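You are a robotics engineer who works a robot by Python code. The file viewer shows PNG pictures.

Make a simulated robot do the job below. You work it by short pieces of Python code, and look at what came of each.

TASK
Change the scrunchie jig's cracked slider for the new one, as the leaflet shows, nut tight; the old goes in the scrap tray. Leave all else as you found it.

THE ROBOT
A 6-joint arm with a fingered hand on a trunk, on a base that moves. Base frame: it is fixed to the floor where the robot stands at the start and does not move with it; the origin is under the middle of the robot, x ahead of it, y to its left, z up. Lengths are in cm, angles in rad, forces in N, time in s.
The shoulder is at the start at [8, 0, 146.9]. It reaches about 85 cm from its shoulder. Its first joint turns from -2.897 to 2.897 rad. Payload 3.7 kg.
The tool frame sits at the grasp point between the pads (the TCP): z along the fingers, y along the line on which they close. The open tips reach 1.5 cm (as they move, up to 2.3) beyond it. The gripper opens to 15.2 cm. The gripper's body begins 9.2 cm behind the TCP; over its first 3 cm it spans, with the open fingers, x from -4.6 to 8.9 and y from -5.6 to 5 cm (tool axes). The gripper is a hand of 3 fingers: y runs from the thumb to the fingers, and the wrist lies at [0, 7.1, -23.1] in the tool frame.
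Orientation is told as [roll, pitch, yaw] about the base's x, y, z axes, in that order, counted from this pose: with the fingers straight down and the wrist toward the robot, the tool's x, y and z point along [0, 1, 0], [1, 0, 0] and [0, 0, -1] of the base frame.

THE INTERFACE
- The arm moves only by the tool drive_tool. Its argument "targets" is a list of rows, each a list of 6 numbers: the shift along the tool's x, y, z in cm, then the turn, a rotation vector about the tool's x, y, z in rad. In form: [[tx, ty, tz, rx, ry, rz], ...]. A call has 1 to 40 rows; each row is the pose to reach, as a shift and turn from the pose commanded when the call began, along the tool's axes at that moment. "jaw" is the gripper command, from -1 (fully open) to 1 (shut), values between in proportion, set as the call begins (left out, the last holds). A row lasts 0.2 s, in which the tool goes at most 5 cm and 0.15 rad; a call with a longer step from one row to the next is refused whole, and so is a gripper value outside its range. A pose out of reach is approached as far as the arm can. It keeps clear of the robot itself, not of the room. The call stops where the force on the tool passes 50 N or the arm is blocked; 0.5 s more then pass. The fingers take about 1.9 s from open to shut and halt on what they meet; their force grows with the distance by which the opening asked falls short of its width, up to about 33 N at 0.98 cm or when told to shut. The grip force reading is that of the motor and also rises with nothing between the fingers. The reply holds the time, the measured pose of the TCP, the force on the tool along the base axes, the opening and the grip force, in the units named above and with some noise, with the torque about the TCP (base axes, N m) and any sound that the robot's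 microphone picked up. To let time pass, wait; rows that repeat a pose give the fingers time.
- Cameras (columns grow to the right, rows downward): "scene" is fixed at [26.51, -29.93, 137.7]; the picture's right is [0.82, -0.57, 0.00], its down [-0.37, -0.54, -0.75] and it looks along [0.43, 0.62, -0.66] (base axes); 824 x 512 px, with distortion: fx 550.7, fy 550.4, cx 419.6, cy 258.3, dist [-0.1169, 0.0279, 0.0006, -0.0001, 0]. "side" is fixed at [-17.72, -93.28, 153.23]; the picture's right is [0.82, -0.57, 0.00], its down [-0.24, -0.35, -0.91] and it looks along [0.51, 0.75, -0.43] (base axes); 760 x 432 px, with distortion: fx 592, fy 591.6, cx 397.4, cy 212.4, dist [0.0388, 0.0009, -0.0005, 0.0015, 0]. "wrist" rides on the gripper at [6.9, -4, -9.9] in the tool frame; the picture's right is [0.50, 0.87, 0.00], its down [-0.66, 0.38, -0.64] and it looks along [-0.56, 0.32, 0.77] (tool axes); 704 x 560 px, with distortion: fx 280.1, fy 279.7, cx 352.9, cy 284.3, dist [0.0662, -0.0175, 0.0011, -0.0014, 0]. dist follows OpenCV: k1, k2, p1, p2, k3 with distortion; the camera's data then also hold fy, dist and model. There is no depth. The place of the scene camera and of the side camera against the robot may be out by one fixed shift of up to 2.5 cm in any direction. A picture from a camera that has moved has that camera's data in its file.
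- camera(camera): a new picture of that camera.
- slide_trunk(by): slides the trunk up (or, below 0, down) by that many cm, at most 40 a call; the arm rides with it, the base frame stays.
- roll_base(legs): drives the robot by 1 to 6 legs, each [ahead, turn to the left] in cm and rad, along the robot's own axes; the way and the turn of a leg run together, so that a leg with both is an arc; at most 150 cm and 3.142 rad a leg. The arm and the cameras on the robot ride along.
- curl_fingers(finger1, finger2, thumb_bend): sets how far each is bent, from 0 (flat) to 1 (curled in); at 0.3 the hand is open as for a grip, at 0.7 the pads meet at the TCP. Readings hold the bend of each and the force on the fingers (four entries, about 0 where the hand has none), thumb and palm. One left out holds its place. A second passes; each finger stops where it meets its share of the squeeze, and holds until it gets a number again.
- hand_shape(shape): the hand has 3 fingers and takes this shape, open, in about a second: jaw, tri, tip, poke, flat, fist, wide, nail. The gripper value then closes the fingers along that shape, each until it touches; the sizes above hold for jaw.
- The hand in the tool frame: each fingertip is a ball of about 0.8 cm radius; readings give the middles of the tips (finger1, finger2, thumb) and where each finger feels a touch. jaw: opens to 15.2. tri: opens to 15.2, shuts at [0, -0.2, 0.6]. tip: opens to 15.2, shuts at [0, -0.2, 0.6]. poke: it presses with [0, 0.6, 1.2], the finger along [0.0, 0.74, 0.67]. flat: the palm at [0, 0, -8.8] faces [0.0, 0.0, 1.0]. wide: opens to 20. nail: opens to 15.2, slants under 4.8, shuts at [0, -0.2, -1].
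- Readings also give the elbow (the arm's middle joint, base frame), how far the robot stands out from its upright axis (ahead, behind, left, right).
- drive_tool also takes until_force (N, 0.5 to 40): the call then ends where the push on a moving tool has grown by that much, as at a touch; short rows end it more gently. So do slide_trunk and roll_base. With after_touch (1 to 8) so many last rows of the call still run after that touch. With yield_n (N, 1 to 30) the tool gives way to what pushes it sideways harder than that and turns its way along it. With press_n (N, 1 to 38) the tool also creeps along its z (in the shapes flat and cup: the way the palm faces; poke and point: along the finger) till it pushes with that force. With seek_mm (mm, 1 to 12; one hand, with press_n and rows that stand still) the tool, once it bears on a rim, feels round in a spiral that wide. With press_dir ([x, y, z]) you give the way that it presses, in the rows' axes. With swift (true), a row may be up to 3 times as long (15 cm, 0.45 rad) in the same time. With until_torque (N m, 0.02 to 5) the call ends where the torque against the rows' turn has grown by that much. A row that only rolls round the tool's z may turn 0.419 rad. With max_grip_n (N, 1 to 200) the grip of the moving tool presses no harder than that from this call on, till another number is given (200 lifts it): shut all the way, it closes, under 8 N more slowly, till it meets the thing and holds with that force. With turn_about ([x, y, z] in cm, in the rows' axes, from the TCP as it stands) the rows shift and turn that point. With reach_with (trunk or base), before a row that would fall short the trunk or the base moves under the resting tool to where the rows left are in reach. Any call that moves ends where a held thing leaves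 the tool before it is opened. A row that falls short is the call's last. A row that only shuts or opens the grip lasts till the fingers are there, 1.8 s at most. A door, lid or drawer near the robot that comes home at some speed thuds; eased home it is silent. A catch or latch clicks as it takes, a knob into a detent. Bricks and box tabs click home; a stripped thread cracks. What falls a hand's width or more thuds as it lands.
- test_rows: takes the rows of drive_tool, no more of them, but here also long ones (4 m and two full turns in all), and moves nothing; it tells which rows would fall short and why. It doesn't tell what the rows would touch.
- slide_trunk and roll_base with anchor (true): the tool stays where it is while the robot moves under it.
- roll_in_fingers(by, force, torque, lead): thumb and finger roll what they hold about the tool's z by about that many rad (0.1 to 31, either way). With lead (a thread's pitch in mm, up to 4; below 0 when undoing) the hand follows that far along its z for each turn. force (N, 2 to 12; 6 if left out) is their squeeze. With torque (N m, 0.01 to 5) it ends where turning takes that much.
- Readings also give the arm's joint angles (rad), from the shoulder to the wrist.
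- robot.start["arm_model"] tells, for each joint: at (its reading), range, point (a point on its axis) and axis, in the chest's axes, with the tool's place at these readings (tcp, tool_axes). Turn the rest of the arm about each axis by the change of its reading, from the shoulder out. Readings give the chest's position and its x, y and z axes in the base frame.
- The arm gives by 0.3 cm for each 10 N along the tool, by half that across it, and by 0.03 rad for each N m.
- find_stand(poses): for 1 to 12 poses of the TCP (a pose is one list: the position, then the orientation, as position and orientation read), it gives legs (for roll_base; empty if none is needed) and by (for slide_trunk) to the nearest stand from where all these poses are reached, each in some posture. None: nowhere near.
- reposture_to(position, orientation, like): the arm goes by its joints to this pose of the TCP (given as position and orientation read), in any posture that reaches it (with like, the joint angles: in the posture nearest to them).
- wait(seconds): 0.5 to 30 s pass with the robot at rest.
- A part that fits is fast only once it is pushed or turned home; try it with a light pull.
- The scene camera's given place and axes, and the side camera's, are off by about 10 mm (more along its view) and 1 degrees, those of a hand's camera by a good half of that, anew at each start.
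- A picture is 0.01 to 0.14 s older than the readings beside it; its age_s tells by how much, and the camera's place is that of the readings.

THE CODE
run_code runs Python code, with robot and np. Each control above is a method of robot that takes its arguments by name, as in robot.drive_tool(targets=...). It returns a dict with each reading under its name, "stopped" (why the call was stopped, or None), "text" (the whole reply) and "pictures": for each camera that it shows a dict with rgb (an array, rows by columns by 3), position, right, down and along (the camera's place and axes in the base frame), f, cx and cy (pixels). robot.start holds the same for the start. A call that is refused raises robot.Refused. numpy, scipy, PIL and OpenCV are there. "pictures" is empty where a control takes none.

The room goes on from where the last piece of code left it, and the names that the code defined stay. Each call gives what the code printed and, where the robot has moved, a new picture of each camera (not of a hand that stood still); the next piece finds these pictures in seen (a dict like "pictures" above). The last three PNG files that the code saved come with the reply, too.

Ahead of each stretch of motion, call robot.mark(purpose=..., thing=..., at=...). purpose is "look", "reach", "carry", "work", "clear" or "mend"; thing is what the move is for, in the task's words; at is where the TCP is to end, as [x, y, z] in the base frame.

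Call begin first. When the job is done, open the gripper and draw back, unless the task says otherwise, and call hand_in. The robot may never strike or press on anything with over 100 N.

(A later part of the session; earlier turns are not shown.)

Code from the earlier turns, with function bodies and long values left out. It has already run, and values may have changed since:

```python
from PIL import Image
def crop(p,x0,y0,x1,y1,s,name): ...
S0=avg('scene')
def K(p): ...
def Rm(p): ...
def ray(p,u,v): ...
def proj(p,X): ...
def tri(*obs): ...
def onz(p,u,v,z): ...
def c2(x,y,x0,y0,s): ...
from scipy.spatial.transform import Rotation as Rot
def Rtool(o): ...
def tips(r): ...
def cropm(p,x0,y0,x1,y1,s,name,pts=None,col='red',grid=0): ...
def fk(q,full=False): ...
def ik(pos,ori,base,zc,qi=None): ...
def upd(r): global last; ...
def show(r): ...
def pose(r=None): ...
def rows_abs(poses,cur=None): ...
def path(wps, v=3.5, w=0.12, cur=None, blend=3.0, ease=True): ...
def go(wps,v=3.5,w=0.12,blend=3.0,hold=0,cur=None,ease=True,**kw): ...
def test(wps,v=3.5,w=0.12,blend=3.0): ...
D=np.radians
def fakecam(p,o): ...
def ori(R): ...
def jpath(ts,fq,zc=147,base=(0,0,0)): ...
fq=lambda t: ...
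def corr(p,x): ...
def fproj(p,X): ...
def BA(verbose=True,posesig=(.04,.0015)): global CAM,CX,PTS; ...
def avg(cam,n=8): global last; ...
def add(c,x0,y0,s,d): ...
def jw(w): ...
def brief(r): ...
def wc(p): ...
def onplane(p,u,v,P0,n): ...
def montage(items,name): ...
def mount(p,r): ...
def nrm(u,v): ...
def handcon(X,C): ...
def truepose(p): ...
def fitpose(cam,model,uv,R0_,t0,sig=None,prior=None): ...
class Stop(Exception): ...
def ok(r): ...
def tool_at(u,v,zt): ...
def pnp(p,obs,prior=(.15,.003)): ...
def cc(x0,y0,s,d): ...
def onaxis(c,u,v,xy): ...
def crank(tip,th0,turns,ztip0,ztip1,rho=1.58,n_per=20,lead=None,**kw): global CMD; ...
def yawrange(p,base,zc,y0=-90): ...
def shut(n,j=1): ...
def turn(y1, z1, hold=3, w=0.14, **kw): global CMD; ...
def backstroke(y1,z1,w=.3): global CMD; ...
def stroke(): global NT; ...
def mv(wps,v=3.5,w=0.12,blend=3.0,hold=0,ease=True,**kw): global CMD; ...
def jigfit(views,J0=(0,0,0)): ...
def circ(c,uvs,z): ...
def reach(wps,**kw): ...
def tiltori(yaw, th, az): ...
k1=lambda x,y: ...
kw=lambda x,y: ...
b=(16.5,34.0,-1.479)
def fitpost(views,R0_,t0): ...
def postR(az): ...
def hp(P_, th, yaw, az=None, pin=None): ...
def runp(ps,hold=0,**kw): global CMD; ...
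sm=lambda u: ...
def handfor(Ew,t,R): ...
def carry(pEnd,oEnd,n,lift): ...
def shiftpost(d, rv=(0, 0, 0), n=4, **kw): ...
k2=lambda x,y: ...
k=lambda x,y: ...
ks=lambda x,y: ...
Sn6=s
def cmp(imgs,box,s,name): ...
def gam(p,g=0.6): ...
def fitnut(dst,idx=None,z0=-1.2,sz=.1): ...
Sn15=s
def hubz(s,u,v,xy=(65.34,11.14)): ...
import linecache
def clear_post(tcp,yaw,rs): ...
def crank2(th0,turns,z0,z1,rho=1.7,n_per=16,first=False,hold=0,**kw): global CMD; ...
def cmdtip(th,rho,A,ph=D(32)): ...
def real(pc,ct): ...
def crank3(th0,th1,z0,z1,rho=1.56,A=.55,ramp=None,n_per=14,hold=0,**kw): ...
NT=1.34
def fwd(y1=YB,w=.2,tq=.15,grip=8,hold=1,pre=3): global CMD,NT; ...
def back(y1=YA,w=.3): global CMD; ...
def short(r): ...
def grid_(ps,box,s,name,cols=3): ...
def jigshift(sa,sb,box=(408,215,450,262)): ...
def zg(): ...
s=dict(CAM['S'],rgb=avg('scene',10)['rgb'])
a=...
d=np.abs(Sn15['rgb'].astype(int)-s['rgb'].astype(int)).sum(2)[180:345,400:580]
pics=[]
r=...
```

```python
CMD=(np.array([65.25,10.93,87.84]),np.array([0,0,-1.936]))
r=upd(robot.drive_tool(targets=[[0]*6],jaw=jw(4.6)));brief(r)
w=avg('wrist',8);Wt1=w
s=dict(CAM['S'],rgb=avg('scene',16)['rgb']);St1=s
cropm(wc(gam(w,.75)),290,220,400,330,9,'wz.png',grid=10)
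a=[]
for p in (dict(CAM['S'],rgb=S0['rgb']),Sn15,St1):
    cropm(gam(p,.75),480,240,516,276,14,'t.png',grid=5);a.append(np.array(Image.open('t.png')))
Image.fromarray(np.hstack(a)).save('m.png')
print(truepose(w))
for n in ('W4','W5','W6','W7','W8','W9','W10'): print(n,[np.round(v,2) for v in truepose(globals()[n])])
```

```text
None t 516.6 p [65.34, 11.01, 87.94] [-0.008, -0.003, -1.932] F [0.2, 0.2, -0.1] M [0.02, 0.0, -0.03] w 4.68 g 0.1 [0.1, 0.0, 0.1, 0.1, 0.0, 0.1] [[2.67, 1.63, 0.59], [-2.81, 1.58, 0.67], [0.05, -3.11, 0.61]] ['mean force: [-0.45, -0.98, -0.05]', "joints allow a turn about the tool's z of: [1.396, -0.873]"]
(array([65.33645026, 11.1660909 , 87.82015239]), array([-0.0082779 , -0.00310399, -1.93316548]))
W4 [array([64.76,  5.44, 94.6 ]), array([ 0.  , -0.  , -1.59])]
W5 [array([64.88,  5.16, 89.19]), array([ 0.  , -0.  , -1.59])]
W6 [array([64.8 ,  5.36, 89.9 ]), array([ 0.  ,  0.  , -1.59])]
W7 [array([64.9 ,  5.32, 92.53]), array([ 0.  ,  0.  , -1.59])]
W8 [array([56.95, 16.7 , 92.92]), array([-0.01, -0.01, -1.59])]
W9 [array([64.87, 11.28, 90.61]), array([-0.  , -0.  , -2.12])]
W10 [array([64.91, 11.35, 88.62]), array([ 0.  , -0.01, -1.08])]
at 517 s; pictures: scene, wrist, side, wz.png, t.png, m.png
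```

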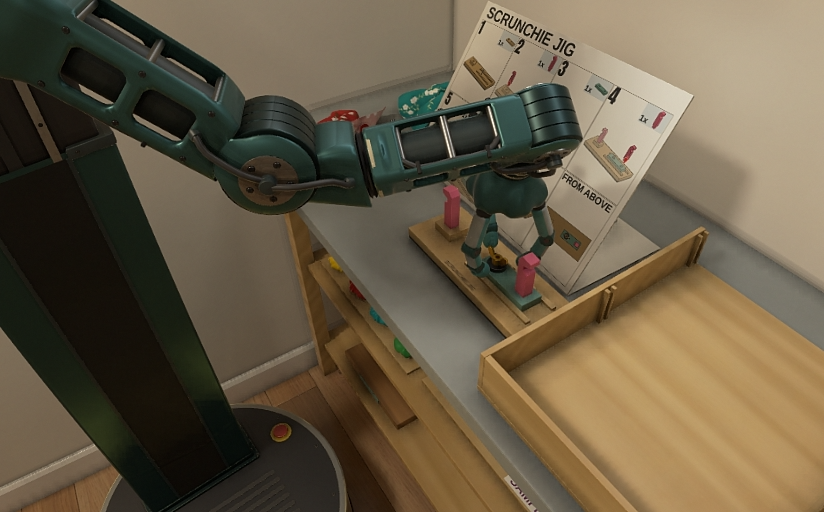

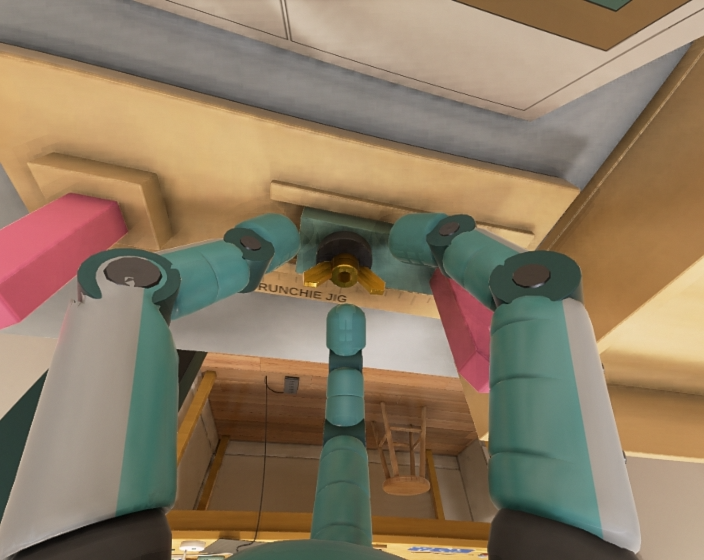

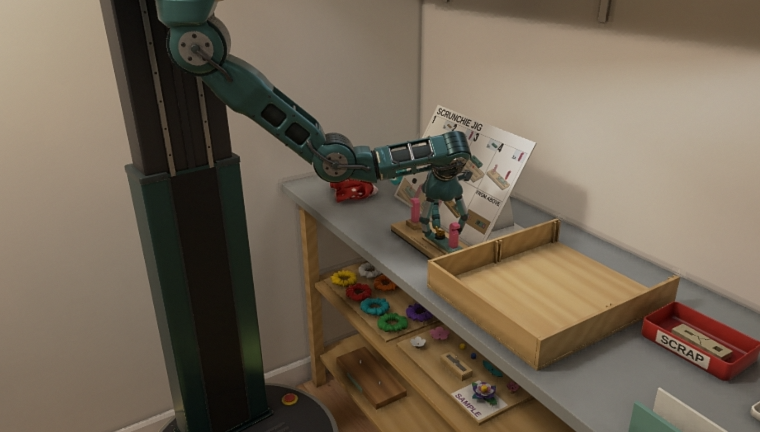

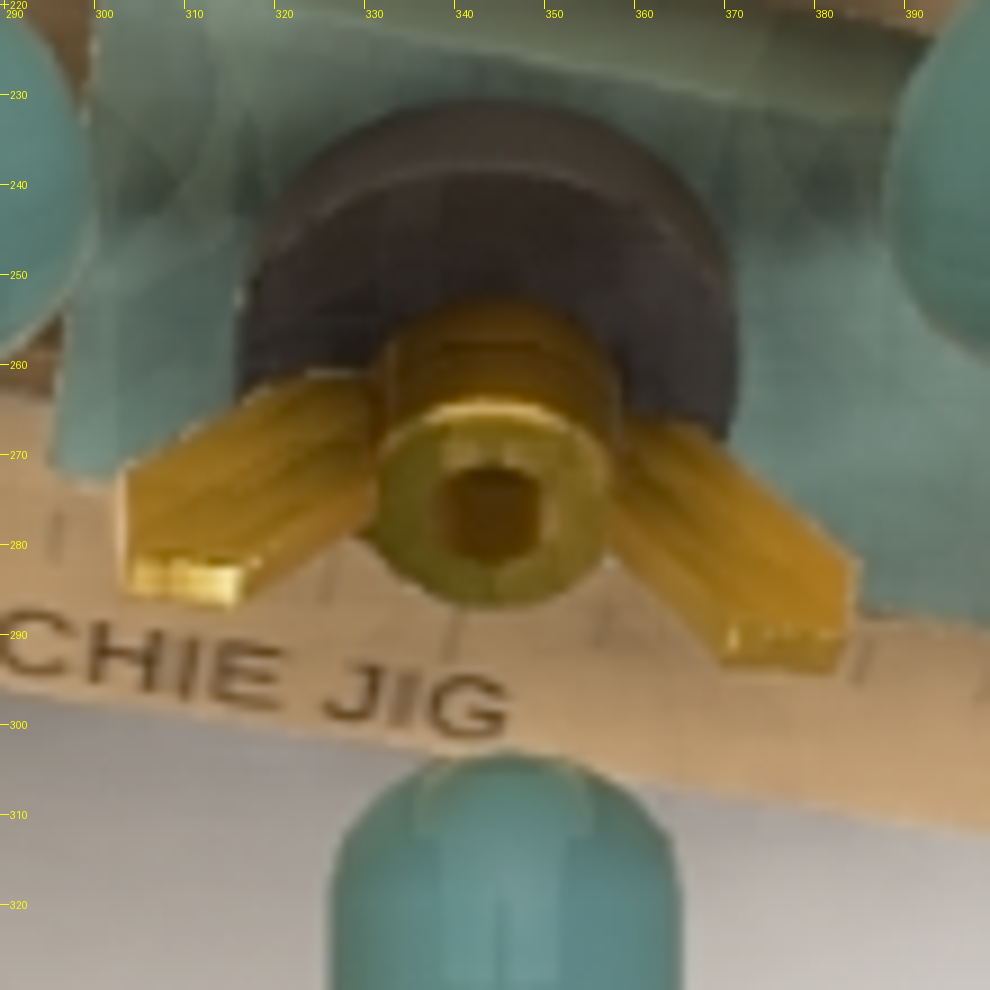

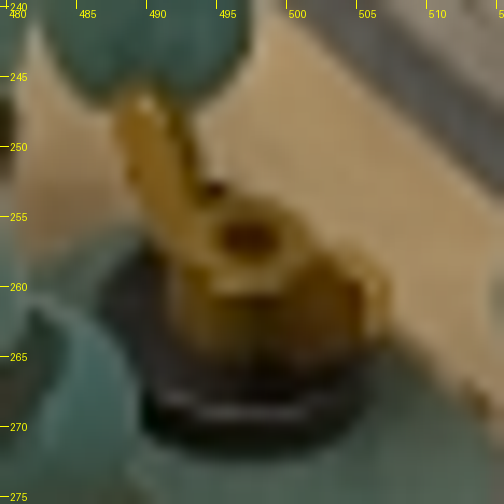

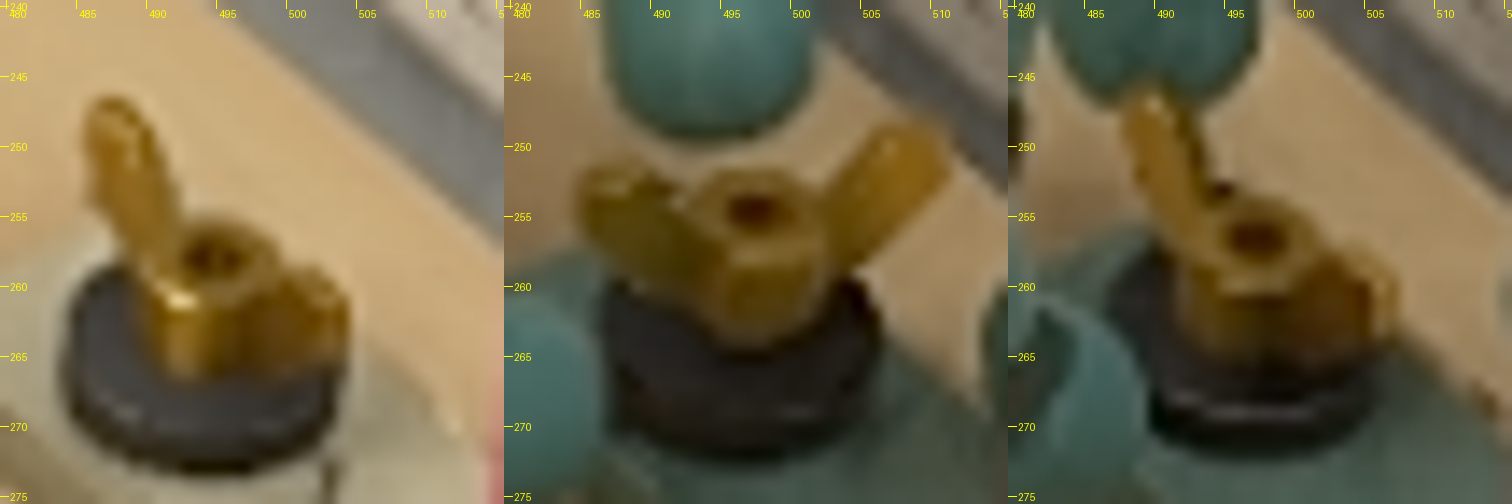

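```python
def wingaz(w,a,b_,zt):
    d=Rtool(truepose(w)[1])@(tool_at(*a,zt)-tool_at(*b_,zt));return np.degrees(np.arctan2(d[1],d[0]))
print(wingaz(Wt1,(309.5,284),(376,291.5),-.3))
CMD=(np.array([65.27,10.95,87.88]),np.array([0,0,-1.936]))
NT=3.32;YA,YB=D(-61),D(-124);AX_=np.array([65.40,11.06])
def zg(): return 88.02
pics=[]
for i in range(2):
    r=back(YA)
    if r['stopped']: short(r);break
    pics.append(avg('wrist',2))
    r=fwd(YB,grip=7,w=.15,tq=.12,hold=3,pre=5);short(r);print(r['touch'] if 'touch' in r else '',r['fingertips'])
    pics.append(avg('wrist',2))
    if r['stopped'] or np.hypot(*r['contact_force'][:2])>7.5 or r['moment'][2]>.1: break
grid_([gam(p,.75) for p in pics],(285,220,400,330),3.3,'m.png',4)
```

```text
90.70838055324595
None t 523.0 NT 3.49 yaw -123.7 F [2.0, -2.0, -0.5] M [-0.04, 0.01, 0.02] w 2.2 [7.0, 3.2, 0.0, 0.0, 3.4, 0.1] []
[[0.4, 0.48, 0.57], [-0.92, 0.96, 0.49], [0.39, -1.54, 0.43]] [[0.97, 0.64, 0.56], [-1.51, 0.82, 0.47], [0.0, -2.0, 0.49]]
out of reach t 528.9 NT 3.52 yaw -68.5 F [-3.8, -4.6, 1.3] M [-0.06, 0.0, 0.06] w 0.89 [3.0, 9.9, 0.0, 0.0, 8.1, 0.0] ['out of reach, approached as far as the arm can: row 7 (row 7: joint 3 at its end (1 is at the shoulder); short by 0.1 cm and 0.07 rad)']
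[[0.86, -0.02, 0.54], [-1.09, 0.22, 0.69], [-0.17, -0.85, 0.63]] [[0.95, 0.59, 0.52], [-1.23, 0.73, 0.69], [-0.03, -1.23, 0.67]]
at 529 s; pictures: scene, wrist, side, m.png
```

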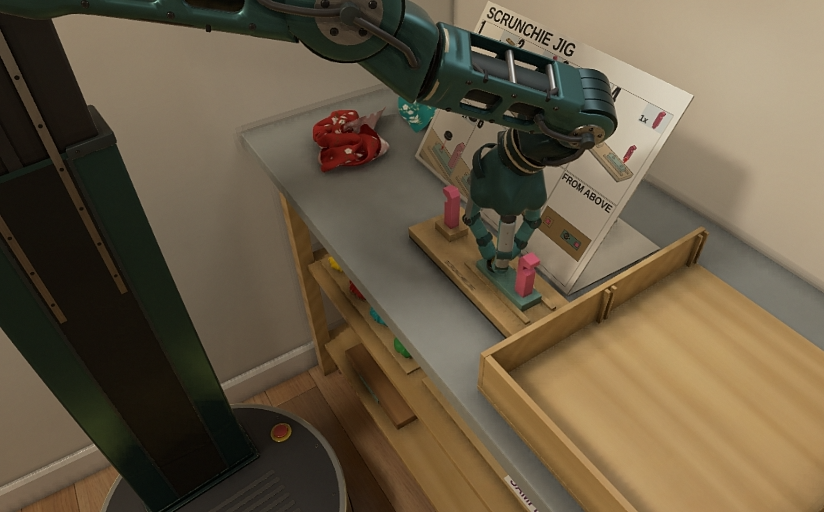

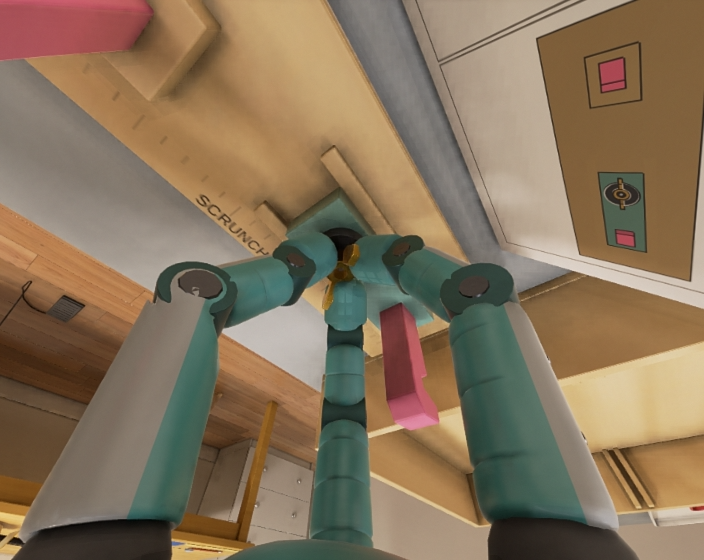

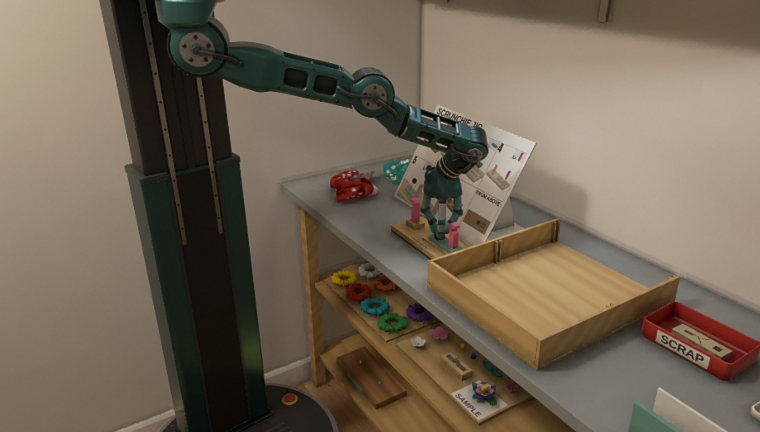

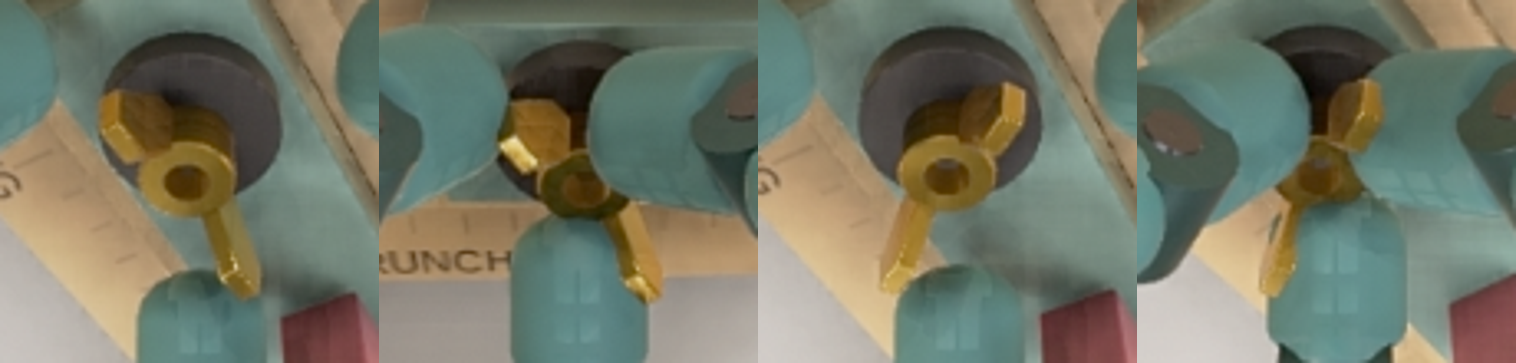

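```python
print(r['text'])
print(CMD)
for k in (10,25,55):
    n=8;print(k,robot.test_rows(targets=[[0,0,0,0,0,float(D(k)*(i+1)/n)] for i in range(n)])['text'][:300])
```

```text
clock: 528.9
position: [65.48, 10.88, 87.94]
orientation: [-0.017, 0.005, -1.195]
contact_force: [-3.8, -4.6, 1.3]
moment: [-0.06, 0.0, 0.06]
grip_width: 0.89
finger_force: 7.4
shape: tip
bend: [0.69, 0.67, 0.68]
finger forces: [3.0, 9.9, 0.0, 0.0, 8.1, 0.0]
fingertips: [[0.95, 0.59, 0.52], [-1.23, 0.73, 0.69], [-0.03, -1.23, 0.67]]
touch: [[0.86, -0.02, 0.54], [-1.09, 0.22, 0.69], [-0.17, -0.85, 0.63]]
joint angles: [-1.084, 1.159, 0.0, 0.035, 0.476, -1.719, 0.749]
elbow: [47.27, 13.34, 123.91]
out of reach, approached as far as the arm can: row 7 (row 7: joint 3 at its end (1 is at the shoulder); short by 0.1 cm and 0.07 rad)
joints allow a turn about the tool's z of: [0.0, 0.0]
trunk travel left (down, up): [-70.6, 13.4]
robot x, y, heading: [16.52, 34.07, -1.479]
stands out: [40.1, 26.8, 55.1, 30.4]
chest position: [16.39, 33.86, 134.32]
chest axes: [[0.0907, -0.9959, -0.0005], [0.9959, 0.0907, 0.0005], [-0.0005, -0.0005, 1.0]]
(array([65.4 , 11.06, 88.02]), array([ 0.   ,  0.   , -1.195]))
10 would fall short: row 7, 8 (row 7: joint 3 at its end (1 is at the shoulder); short by 0.3 cm and 0.052 rad; another posture of the arm reaches the last pose; with reach_with the robot looks for a place from which the rows are in reach)
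fingertips at the last pose, as now bent (base frame): [[66.7, 
25 would fall short: row 2, 3, 4, 5, 6, 7, 8 (row 2: joint 3 at its end (1 is at the shoulder); short by 0.2 cm and 0.052 rad; another posture of the arm reaches the last pose; with reach_with the robot looks for a place from which the rows are in reach)
fingertips at the last pose, as now bent (base f
55 would fall short: row 1, 2, 3, 4, 5, 6, 7, 8 (row 1: joint 3 at its end (1 is at the shoulder); short by 0.2 cm and 0.07 rad; another posture of the arm reaches the last pose; with reach_with the robot looks for a place from which the rows are in reach)
fingertips at the last pose, as now bent (base
at 529 s; pictures: scene, wrist, side
```

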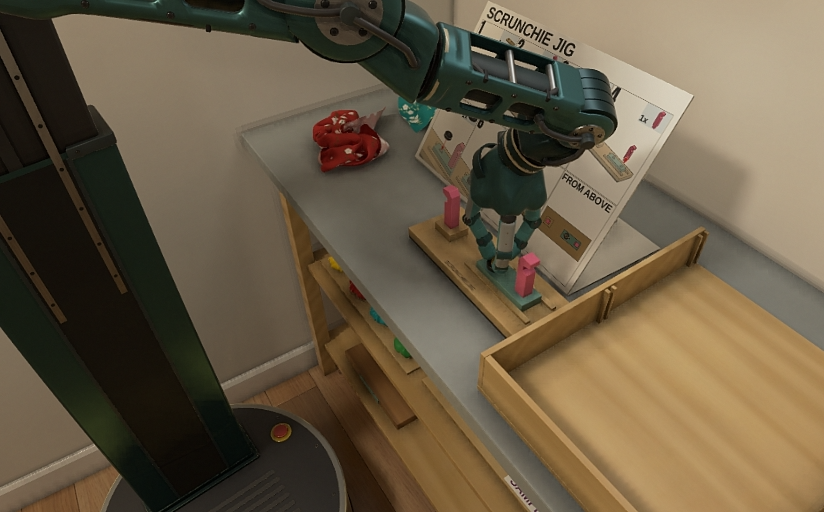

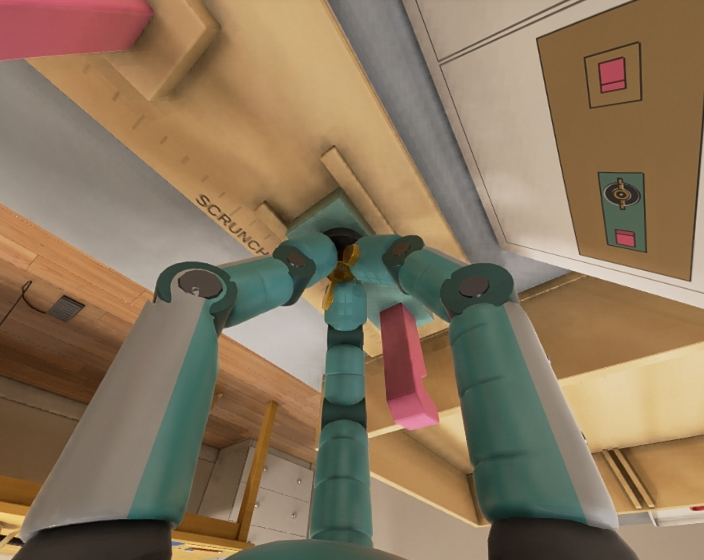

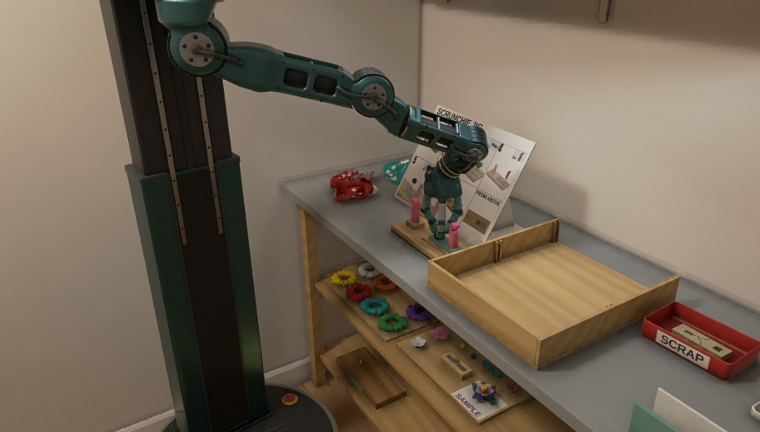

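```python
qa=np.array(r['joint angles'])
def world(q,zc=134.38):
    P_,R_=fk(q);Rb=Rot.from_euler('z',b[2]).as_matrix();return Rb@P_+[b[0],b[1],zc],ori(Rb@R_)
Pa,Oa=world(qa);print(Pa.round(2),Oa.round(3))
for yw in (-68.5,-75):
    qb,e=ik(Pa,[0,0,D(yw)],b,134.38,np.array([-1.08,.93,0,.56,.52,-1.96,.88]));print(qb,e)
    for t in np.linspace(0,1,7):
        P_,O_=world(qa+(qb-qa)*t);print('  ',(P_-Pa).round(2),np.degrees(O_).round(1))
# singular elbow
for yw in (-68,-64,-62,-60,-59,-58,-57):
    print(yw,ik(Pa,[0,0,D(yw)],b,134.38,np.array([-1.08,.93,0,.56,.52,-1.96,.88])),ik(Pa,[0,0,D(yw)],b,134.38,qa+[0,0,0,.01,0,0,0]))
```

```text
[65.63 11.1  88.03] [-0.019  0.004 -1.195]
[-1.08  0.94  0.    0.54  0.52 -1.95  0.87] 0.0
   [0. 0. 0.] [ -1.1   0.2 -68.4]
   [ 0.29 -0.06 -0.08] [ -0.7   0.2 -68.6]
   [ 0.49 -0.09 -0.11] [ -0.4   0.2 -68.6]
   [ 0.59 -0.11 -0.11] [ -0.2   0.1 -68.6]
   [ 0.59 -0.1  -0.08] [  0.1   0.  -68.6]
   [ 0.49 -0.07 -0.  ] [  0.4  -0.1 -68.5]
   [ 0.29 -0.03  0.1 ] [  0.6  -0.3 -68.4]
[-1.07  0.89  0.    0.64  0.57 -1.95  1.  ] 0.0
   [0. 0. 0.] [ -1.1   0.2 -68.4]
   [ 0.34 -0.11 -0.15] [ -0.9   0.2 -69.8]
   [ 0.55 -0.18 -0.24] [ -0.7   0.2 -71. ]
   [ 0.6  -0.2  -0.27] [ -0.6   0.2 -72.1]
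   [ 0.52 -0.18 -0.24] [ -0.4   0.1 -73.1]
   [ 0.3  -0.13 -0.16] [ -0.3   0.1 -74.1]
   [-0.07 -0.03 -0.03] [ -0.1  -0.  -74.9]
-68 (array([-1.08,  0.94,  0.  ,  0.53,  0.51, -1.95,  0.86]), 0.0) (array([-1.08,  1.16,  0.  ,  0.03,  0.48, -1.72,  0.73]), 0.21)
-64 (array([-1.09,  0.98,  0.  ,  0.44,  0.48, -1.94,  0.78]), 0.0) (array([-1.09,  1.16,  0.  ,  0.03,  0.45, -1.74,  0.68]), 0.01)
-62 (array([-1.09,  1.01,  0.  ,  0.39,  0.45, -1.93,  0.74]), 0.0) (array([-1.09,  1.14,  0.  ,  0.09,  0.43, -1.78,  0.66]), 0.0)
-60 (array([-1.09,  1.05,  0.  ,  0.29,  0.43, -1.9 ,  0.68]), 0.0) (array([-1.09,  1.1 ,  0.  ,  0.18,  0.42, -1.84,  0.66]), 0.0)
-59 (array([-1.1 ,  1.07,  0.  ,  0.24,  0.42, -1.87,  0.66]), 0.03) (array([-1.1 ,  1.07,  0.  ,  0.24,  0.42, -1.87,  0.66]), 0.03)
-58 (array([-1.1 ,  1.08,  0.  ,  0.24,  0.41, -1.88,  0.64]), 0.07) (array([-1.1 ,  1.08,  0.  ,  0.24,  0.41, -1.88,  0.64]), 0.07)
-57 (array([-1.1 ,  1.08,  0.  ,  0.24,  0.4 , -1.88,  0.63]), 0.11) (array([-1.1 ,  1.08,  0.  ,  0.24,  0.4 , -1.88,  0.63]), 0.11)
at 529 s; pictures: none, as the robot has not moved
```

```python
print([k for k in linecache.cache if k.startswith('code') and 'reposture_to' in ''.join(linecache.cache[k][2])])
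for back_ in (4,6,8,9,10,11,12,14):
    rows=[[0,0,0,0,0,float(-D(back_)*a)] for a in (.5,1,1)]+[[0,0,0,0,0,float(D(a))] for a in np.arange(-back_+7,56,7)]
    print(back_,robot.test_rows(targets=rows)['text'].split('\n')[0][:150])
for dz in (.3,.6,1.0):
    rows=[[0,0,dz/2,0,0,0],[0,0,dz,0,0,0]]+[[0,0,0,0,0,float(D(a))] for a in np.arange(0,56,7)]
    print('dz',dz,robot.test_rows(targets=rows)['text'].split('\n')[0][:150])
```

```text
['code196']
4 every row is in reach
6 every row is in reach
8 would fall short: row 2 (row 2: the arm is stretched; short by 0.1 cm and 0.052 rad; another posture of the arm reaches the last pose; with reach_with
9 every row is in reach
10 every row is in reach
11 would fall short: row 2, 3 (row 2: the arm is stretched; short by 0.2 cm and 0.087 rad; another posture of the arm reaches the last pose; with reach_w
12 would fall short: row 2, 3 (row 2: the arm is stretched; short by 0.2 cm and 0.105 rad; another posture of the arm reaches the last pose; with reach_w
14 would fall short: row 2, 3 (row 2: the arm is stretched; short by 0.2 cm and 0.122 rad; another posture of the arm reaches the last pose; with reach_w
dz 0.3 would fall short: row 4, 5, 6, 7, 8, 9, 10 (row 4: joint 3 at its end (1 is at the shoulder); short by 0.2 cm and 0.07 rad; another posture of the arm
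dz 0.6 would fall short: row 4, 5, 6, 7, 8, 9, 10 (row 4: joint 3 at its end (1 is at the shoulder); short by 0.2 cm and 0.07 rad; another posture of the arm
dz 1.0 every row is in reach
at 529 s; pictures: scene, wrist, side
```

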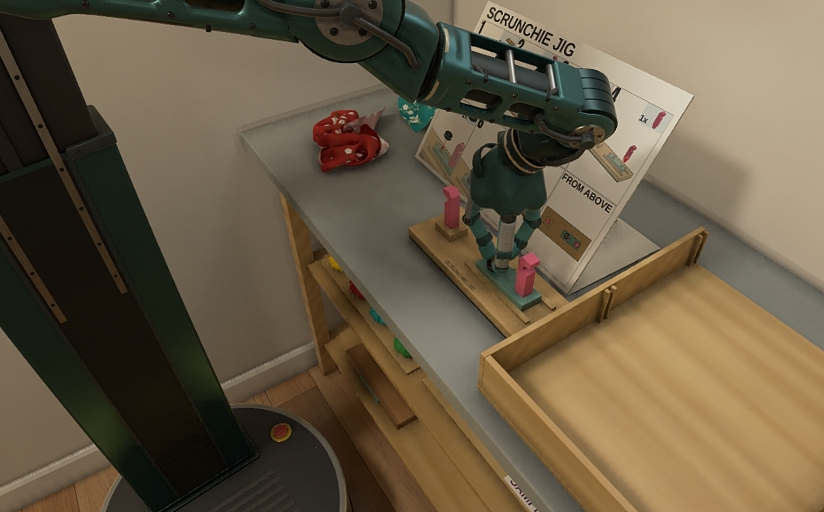

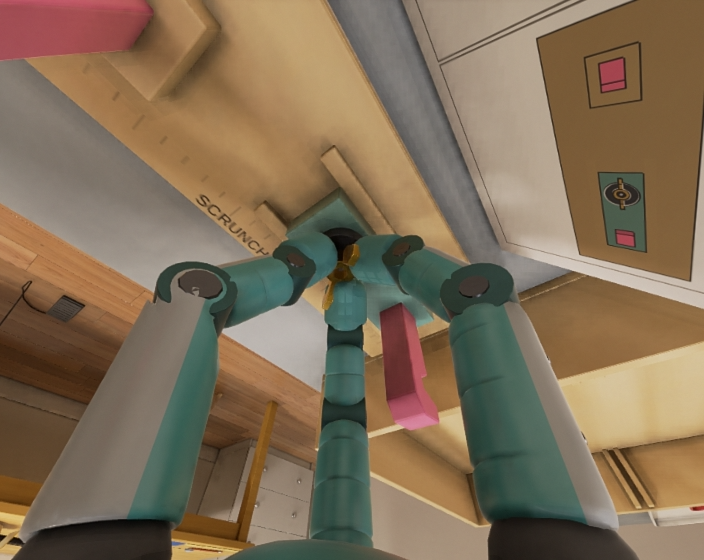

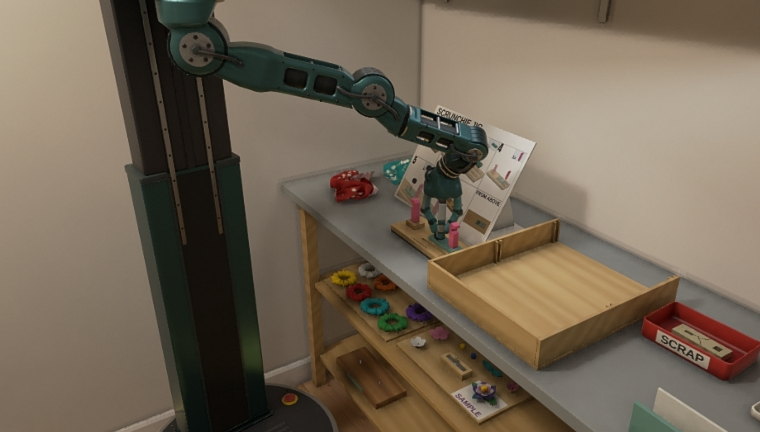

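```python
robot.mark(purpose='mend',thing='wing nut',at=[65.4,11.06,88.02])
rows=[[0.]*6]*3+[[0,0,0,0,0,float(D(a))] for a in (-2.5,-5,-5,-5,2,2)]
t=robot.test_rows(targets=rows+[[0,0,0,0,0,float(D(a))] for a in np.arange(9,56,7)])['text'].split('\n')[0];print(t)
if 'every row' in t:
    r=upd(robot.drive_tool(targets=rows,jaw=jw(4.8)));brief(r);print(r['joint angles'])
    w=avg('wrist',3);cropm(wc(gam(w,.75)),285,220,400,330,7,'wz.png',grid=10);print(truepose(w))
```

```text
every row is in reach
None t 532.4 p [65.52, 11.04, 87.94] [-0.012, 0.002, -1.232] F [-0.1, 0.6, 0.8] M [0.0, 0.03, -0.04] w 4.94 g 0.1 [0.1, 0.0, 0.1, 0.0, 0.1, 0.1] [[2.74, 1.65, 0.63], [-2.79, 1.56, 0.65], [0.01, -3.16, 0.63]] ["joints allow a turn about the tool's z of: [2.094, 0.0]"]
[-1.08, 0.949, 0.0, 0.513, 0.529, -1.936, 0.909]
(array([65.51017858, 11.1781056 , 87.99914986]), array([-0.01079417,  0.00407273, -1.23216282]))
at 532 s; pictures: scene, wrist, side, wz.png
```

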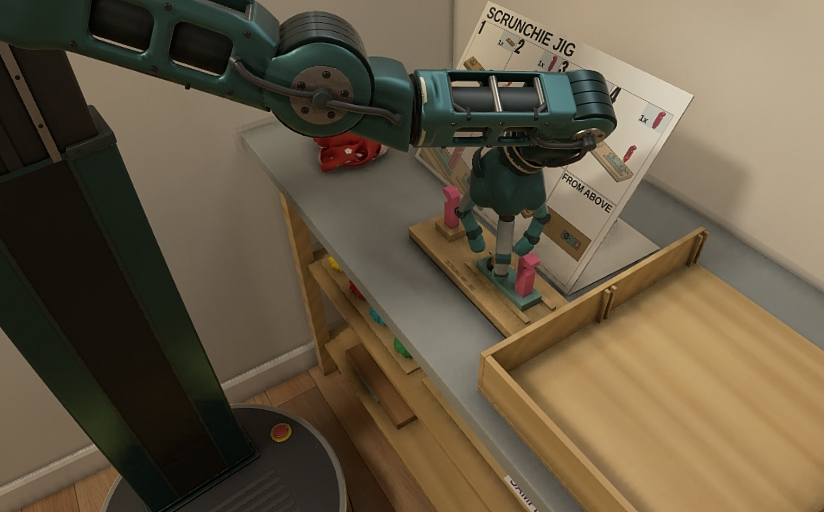

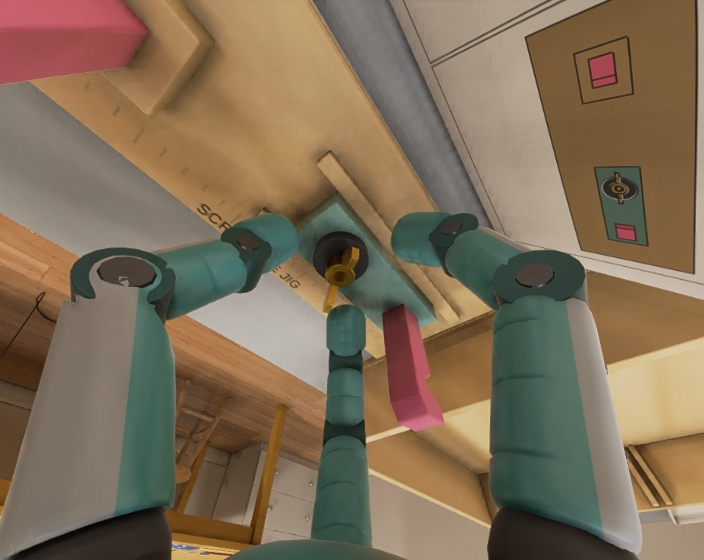

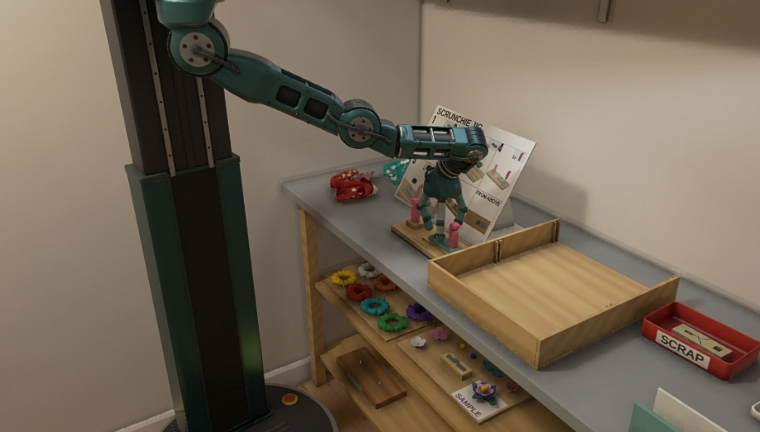

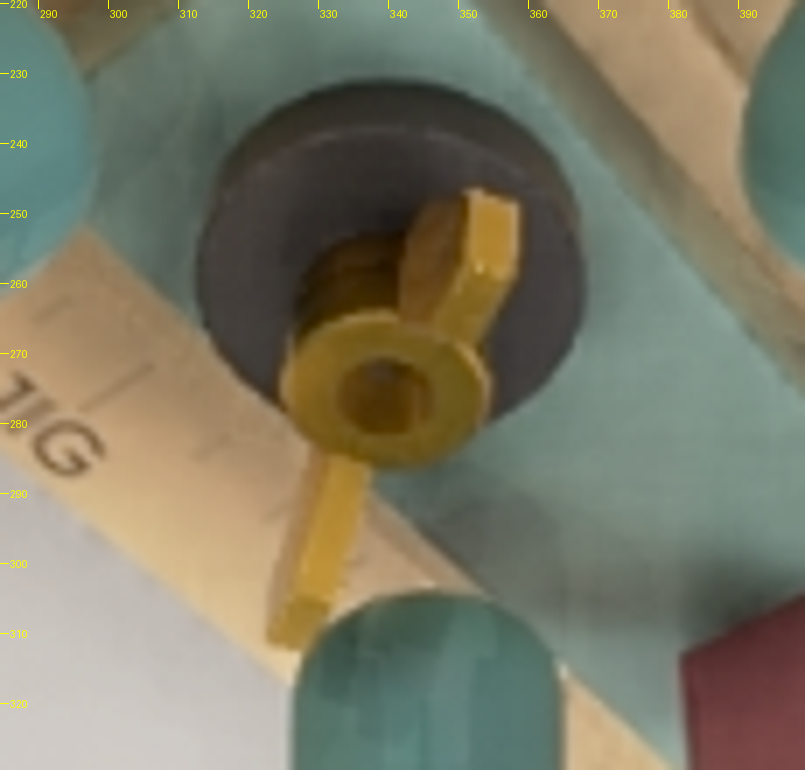

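```python
CMD=(np.array([65.52,11.02,87.97]),np.array([-.009,0.001,-1.232]))
YA,YB=D(-64),D(-124);AX_=np.array([65.38,11.06])
def fwd2(y1,w=.15,tq=.12,grip=7,hold=3,pre=5):
    global CMD,NT
    p=np.array([*AX_,zg()]);y0=CMD[1][2];n=int(np.ceil(abs(y1-y0)/w))+1;u=np.r_[.5,np.ones(n-2),.5].cumsum();u/=u[-1]
    ps=[(p,np.array([0,0,y0]))]*pre+[(p,np.array([0,0,y0+(y1-y0)*a])) for a in u]
    rows=rows_abs(ps,CMD);rows+=[rows[-1]]*hold
    r=upd(robot.drive_tool(targets=rows,jaw=1,max_grip_n=grip,until_torque=tq))
    if 'out of reach' in r['text'] and not r['stopped']: r['stopped']='out of reach'
    y=y1 if r['stopped'] is None else r['orientation'][2]
    CMD=(p,np.array([0,0,y])) if r['stopped'] is None else pose(r)
    NT+=(y0-y)/(2*np.pi);return r
robot.mark(purpose='work',thing='wing nut',at=[65.38,11.06,88.0])
pics=[]
for i in range(3):
    if i:
        r=back(YA)
        if r['stopped']: short(r);break
        pics.append(avg('wrist',2));print('elbow',r['joint angles'][3])
    r=fwd2(YB,w=.14);short(r);print(r.get('touch'),r['fingertips'])
    pics.append(avg('wrist',2))
    if r['stopped'] or np.hypot(*r['contact_force'][:2])>7.5 or r['moment'][2]>.1: break
grid_([gam(p,.75) for p in pics],(285,220,400,330),3.3,'m.png',4)
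```

```text
stopped in row 14: the torque grew by the amount asked; the commanded pose is now the measured one t 536.1 NT 3.66 yaw -124.3 F [-1.6, -3.0, 0.5] M [-0.01, 0.09, 0.0] w 0.88 [5.5, 10.7, 0.0, 0.0, 7.3, 0.0] []
[[0.65, 0.06, 0.64], [-1.15, 0.2, 1.23], [-0.15, -0.93, 0.64]] [[1.04, 0.56, 0.62], [-1.22, 0.7, 0.82], [-0.02, -1.41, 0.58]]
at 536 s; pictures: scene, wrist, side, m.png
```

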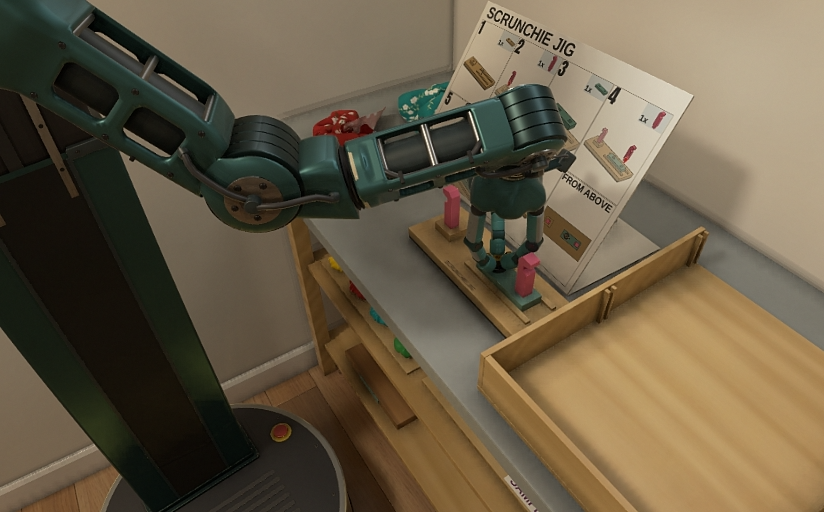

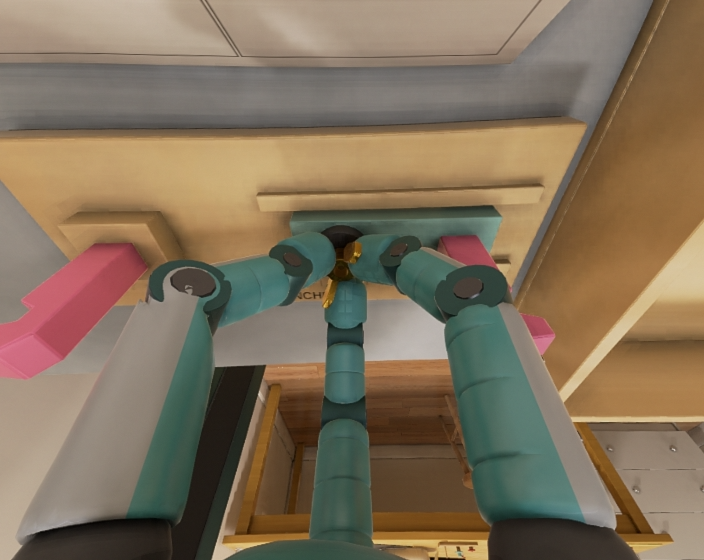

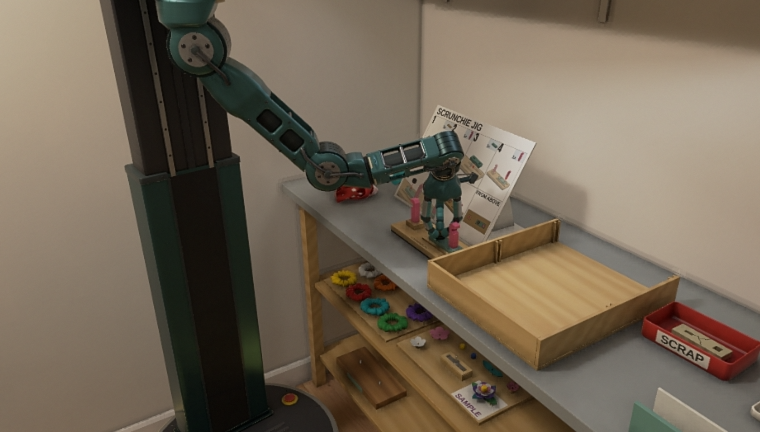

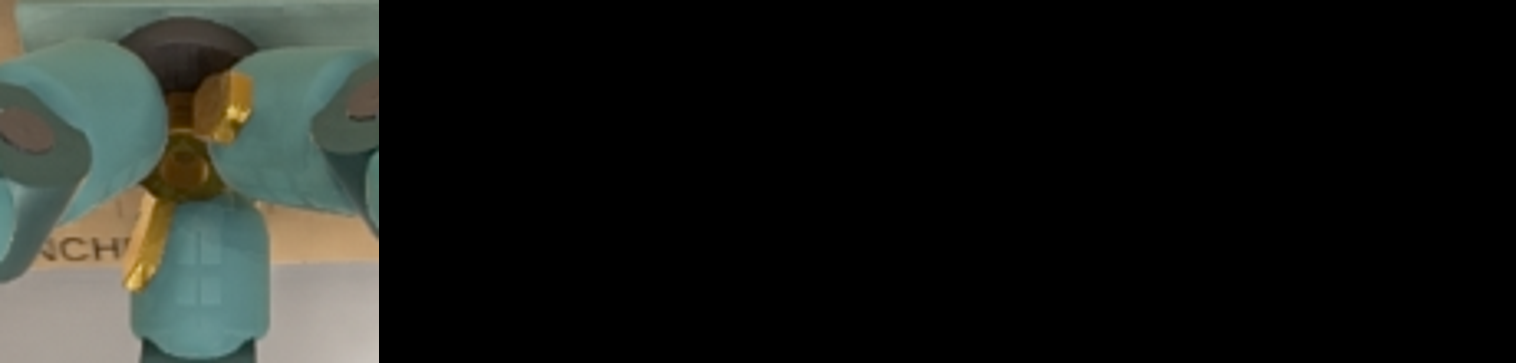

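```python
r=back(YA);ok(r);pics=[avg('wrist',3)];print('elbow',r['joint angles'][3])
r=fwd2(YB,w=.08,tq=.18,grip=8);short(r);print(r.get('touch'),r['fingertips'])
pics.append(avg('wrist',3))
grid_([gam(p,.75) for p in pics],(285,220,400,330),6,'m.png',2)
```

```text
None t 540.2 p [65.44, 11.12, 88.16] [0.0, -0.002, -1.111] F [-0.1, 1.1, -0.1] M [0.02, 0.03, 0.0] w 4.49 g 0.2 [0.0, 0.0, 0.0, 0.0, 0.0, 0.0] [[2.62, 1.52, 0.66], [-2.75, 1.47, 0.64], [0.04, -3.04, 0.52]] ["joints allow a turn about the tool's z of: [2.094, 0.0]"]
elbow 0.475
None t 546.4 NT 3.83 yaw -123.9 F [0.0, -3.2, 0.7] M [-0.04, 0.03, 0.03] w 1.11 [6.2, 9.4, 0.0, 0.0, 6.5, 0.1] []
[[0.25, 0.21, 0.66], [-0.89, 0.33, 0.7], [-0.21, -0.71, 0.75]] [[0.83, 0.42, 0.6], [-1.29, 0.75, 0.43], [0.01, -1.24, 0.5]]
at 546 s; pictures: scene, wrist, side, m.png
```

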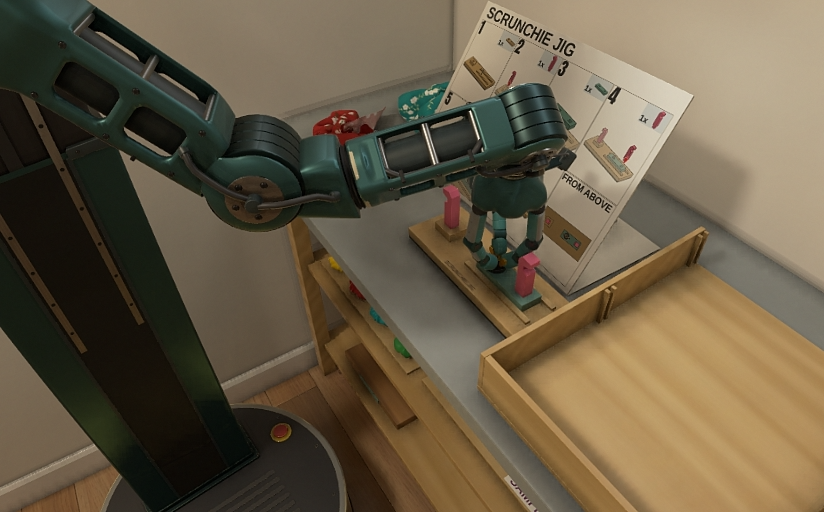

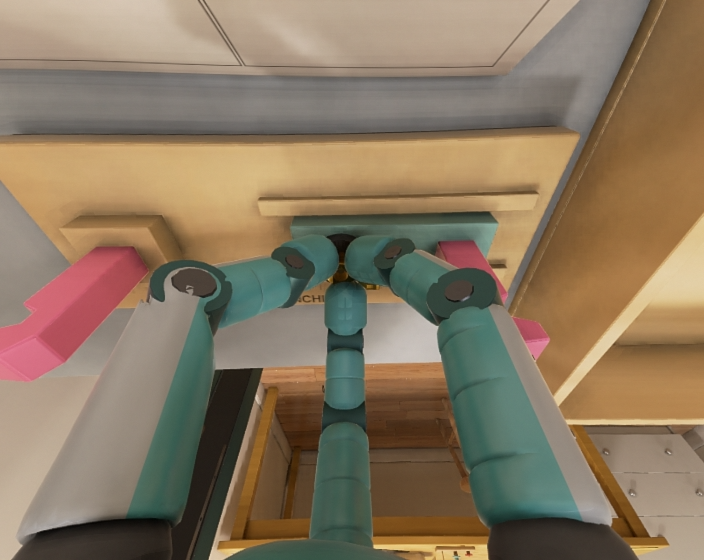

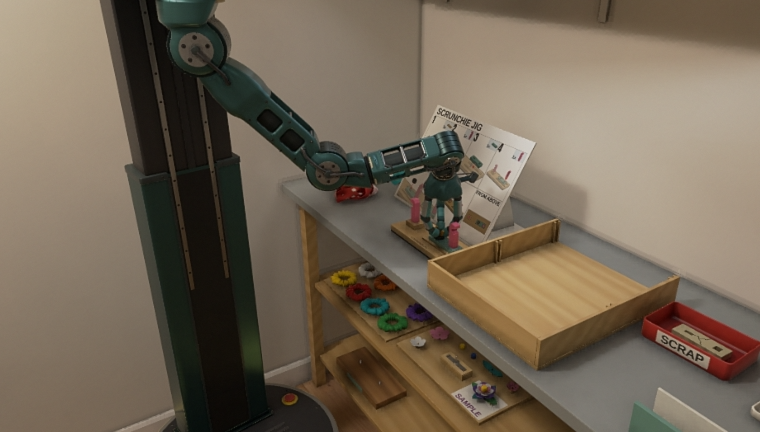

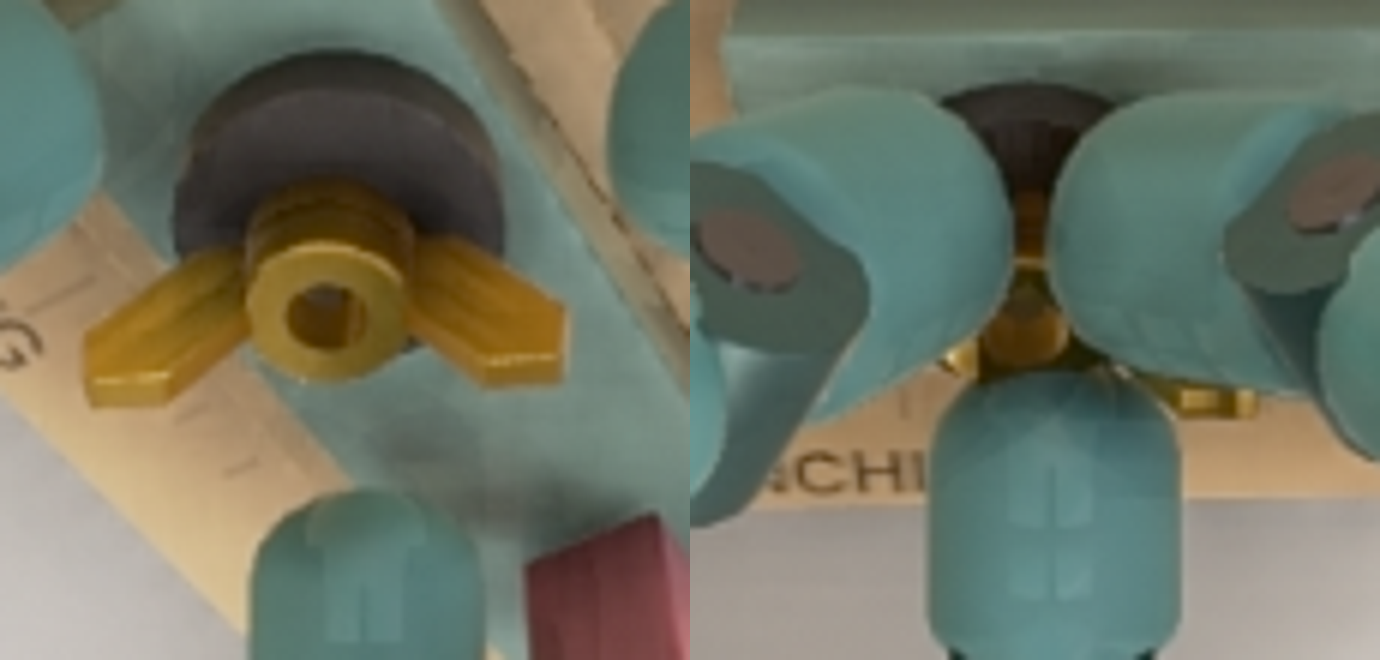

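```python
def zg(): return 87.93
AX_=np.array([65.35,11.02])
pics=[]
for i in range(3):
    r=back(YA)
    if r['stopped']: short(r);break
    pics.append(avg('wrist',2));print('elbow',r['joint angles'][3],r['position'])
    r=fwd2(YB,w=.1,tq=.17,grip=8);short(r);print(r.get('touch'),r['fingertips'])
    pics.append(avg('wrist',2))
    if r['stopped'] or np.hypot(*r['contact_force'][:2])>7.5 or r['moment'][2]>.1: break
grid_([gam(p,.75) for p in pics],(285,220,400,330),3.3,'m.png',4)
```

```text
elbow 0.461 [65.48, 11.1, 87.87]
None t 554.1 NT 4.0 yaw -123.5 F [-0.7, 0.5, 0.0] M [-0.02, 0.0, 0.08] w 2.27 [5.4, 3.0, 0.0, 0.1, 3.4, 0.1] []
[[0.45, 0.5, 0.6], [-1.06, 1.31, 0.37], [0.48, -1.45, 0.53]] [[0.98, 0.57, 0.53], [-1.59, 0.9, 0.35], [-0.03, -1.94, 0.48]]
elbow 0.463 [65.42, 10.93, 87.92]
None t 563.3 NT 4.16 yaw -123.5 F [-2.8, -4.4, 0.1] M [-0.04, -0.02, 0.05] w 1.07 [3.6, 12.9, 0.0, 0.0, 9.7, 0.0] []
[[0.79, 0.04, 0.47], [-1.21, 0.26, 0.6], [-0.09, -0.88, 0.6]] [[0.88, 0.48, 0.51], [-1.21, 0.69, 0.62], [0.04, -1.34, 0.55]]
elbow 0.468 [65.55, 11.12, 87.94]
stopped in row 14: the torque grew by the amount asked; the commanded pose is now the measured one t 572.5 NT 4.28 yaw -103.8 F [0.9, 2.7, 0.2] M [0.02, -0.02, 0.11] w 1.29 [8.8, 9.7, 0.0, 0.0, 3.4, 0.0] []
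[[0.86, 1.18, 0.45], [-0.91, 0.56, 0.63], [-0.23, -0.35, 0.68]] [[1.29, 0.77, 0.44], [-1.39, 0.87, 0.56], [0.03, -0.97, 0.53]]
at 572 s; pictures: scene, wrist, side, m.png
```

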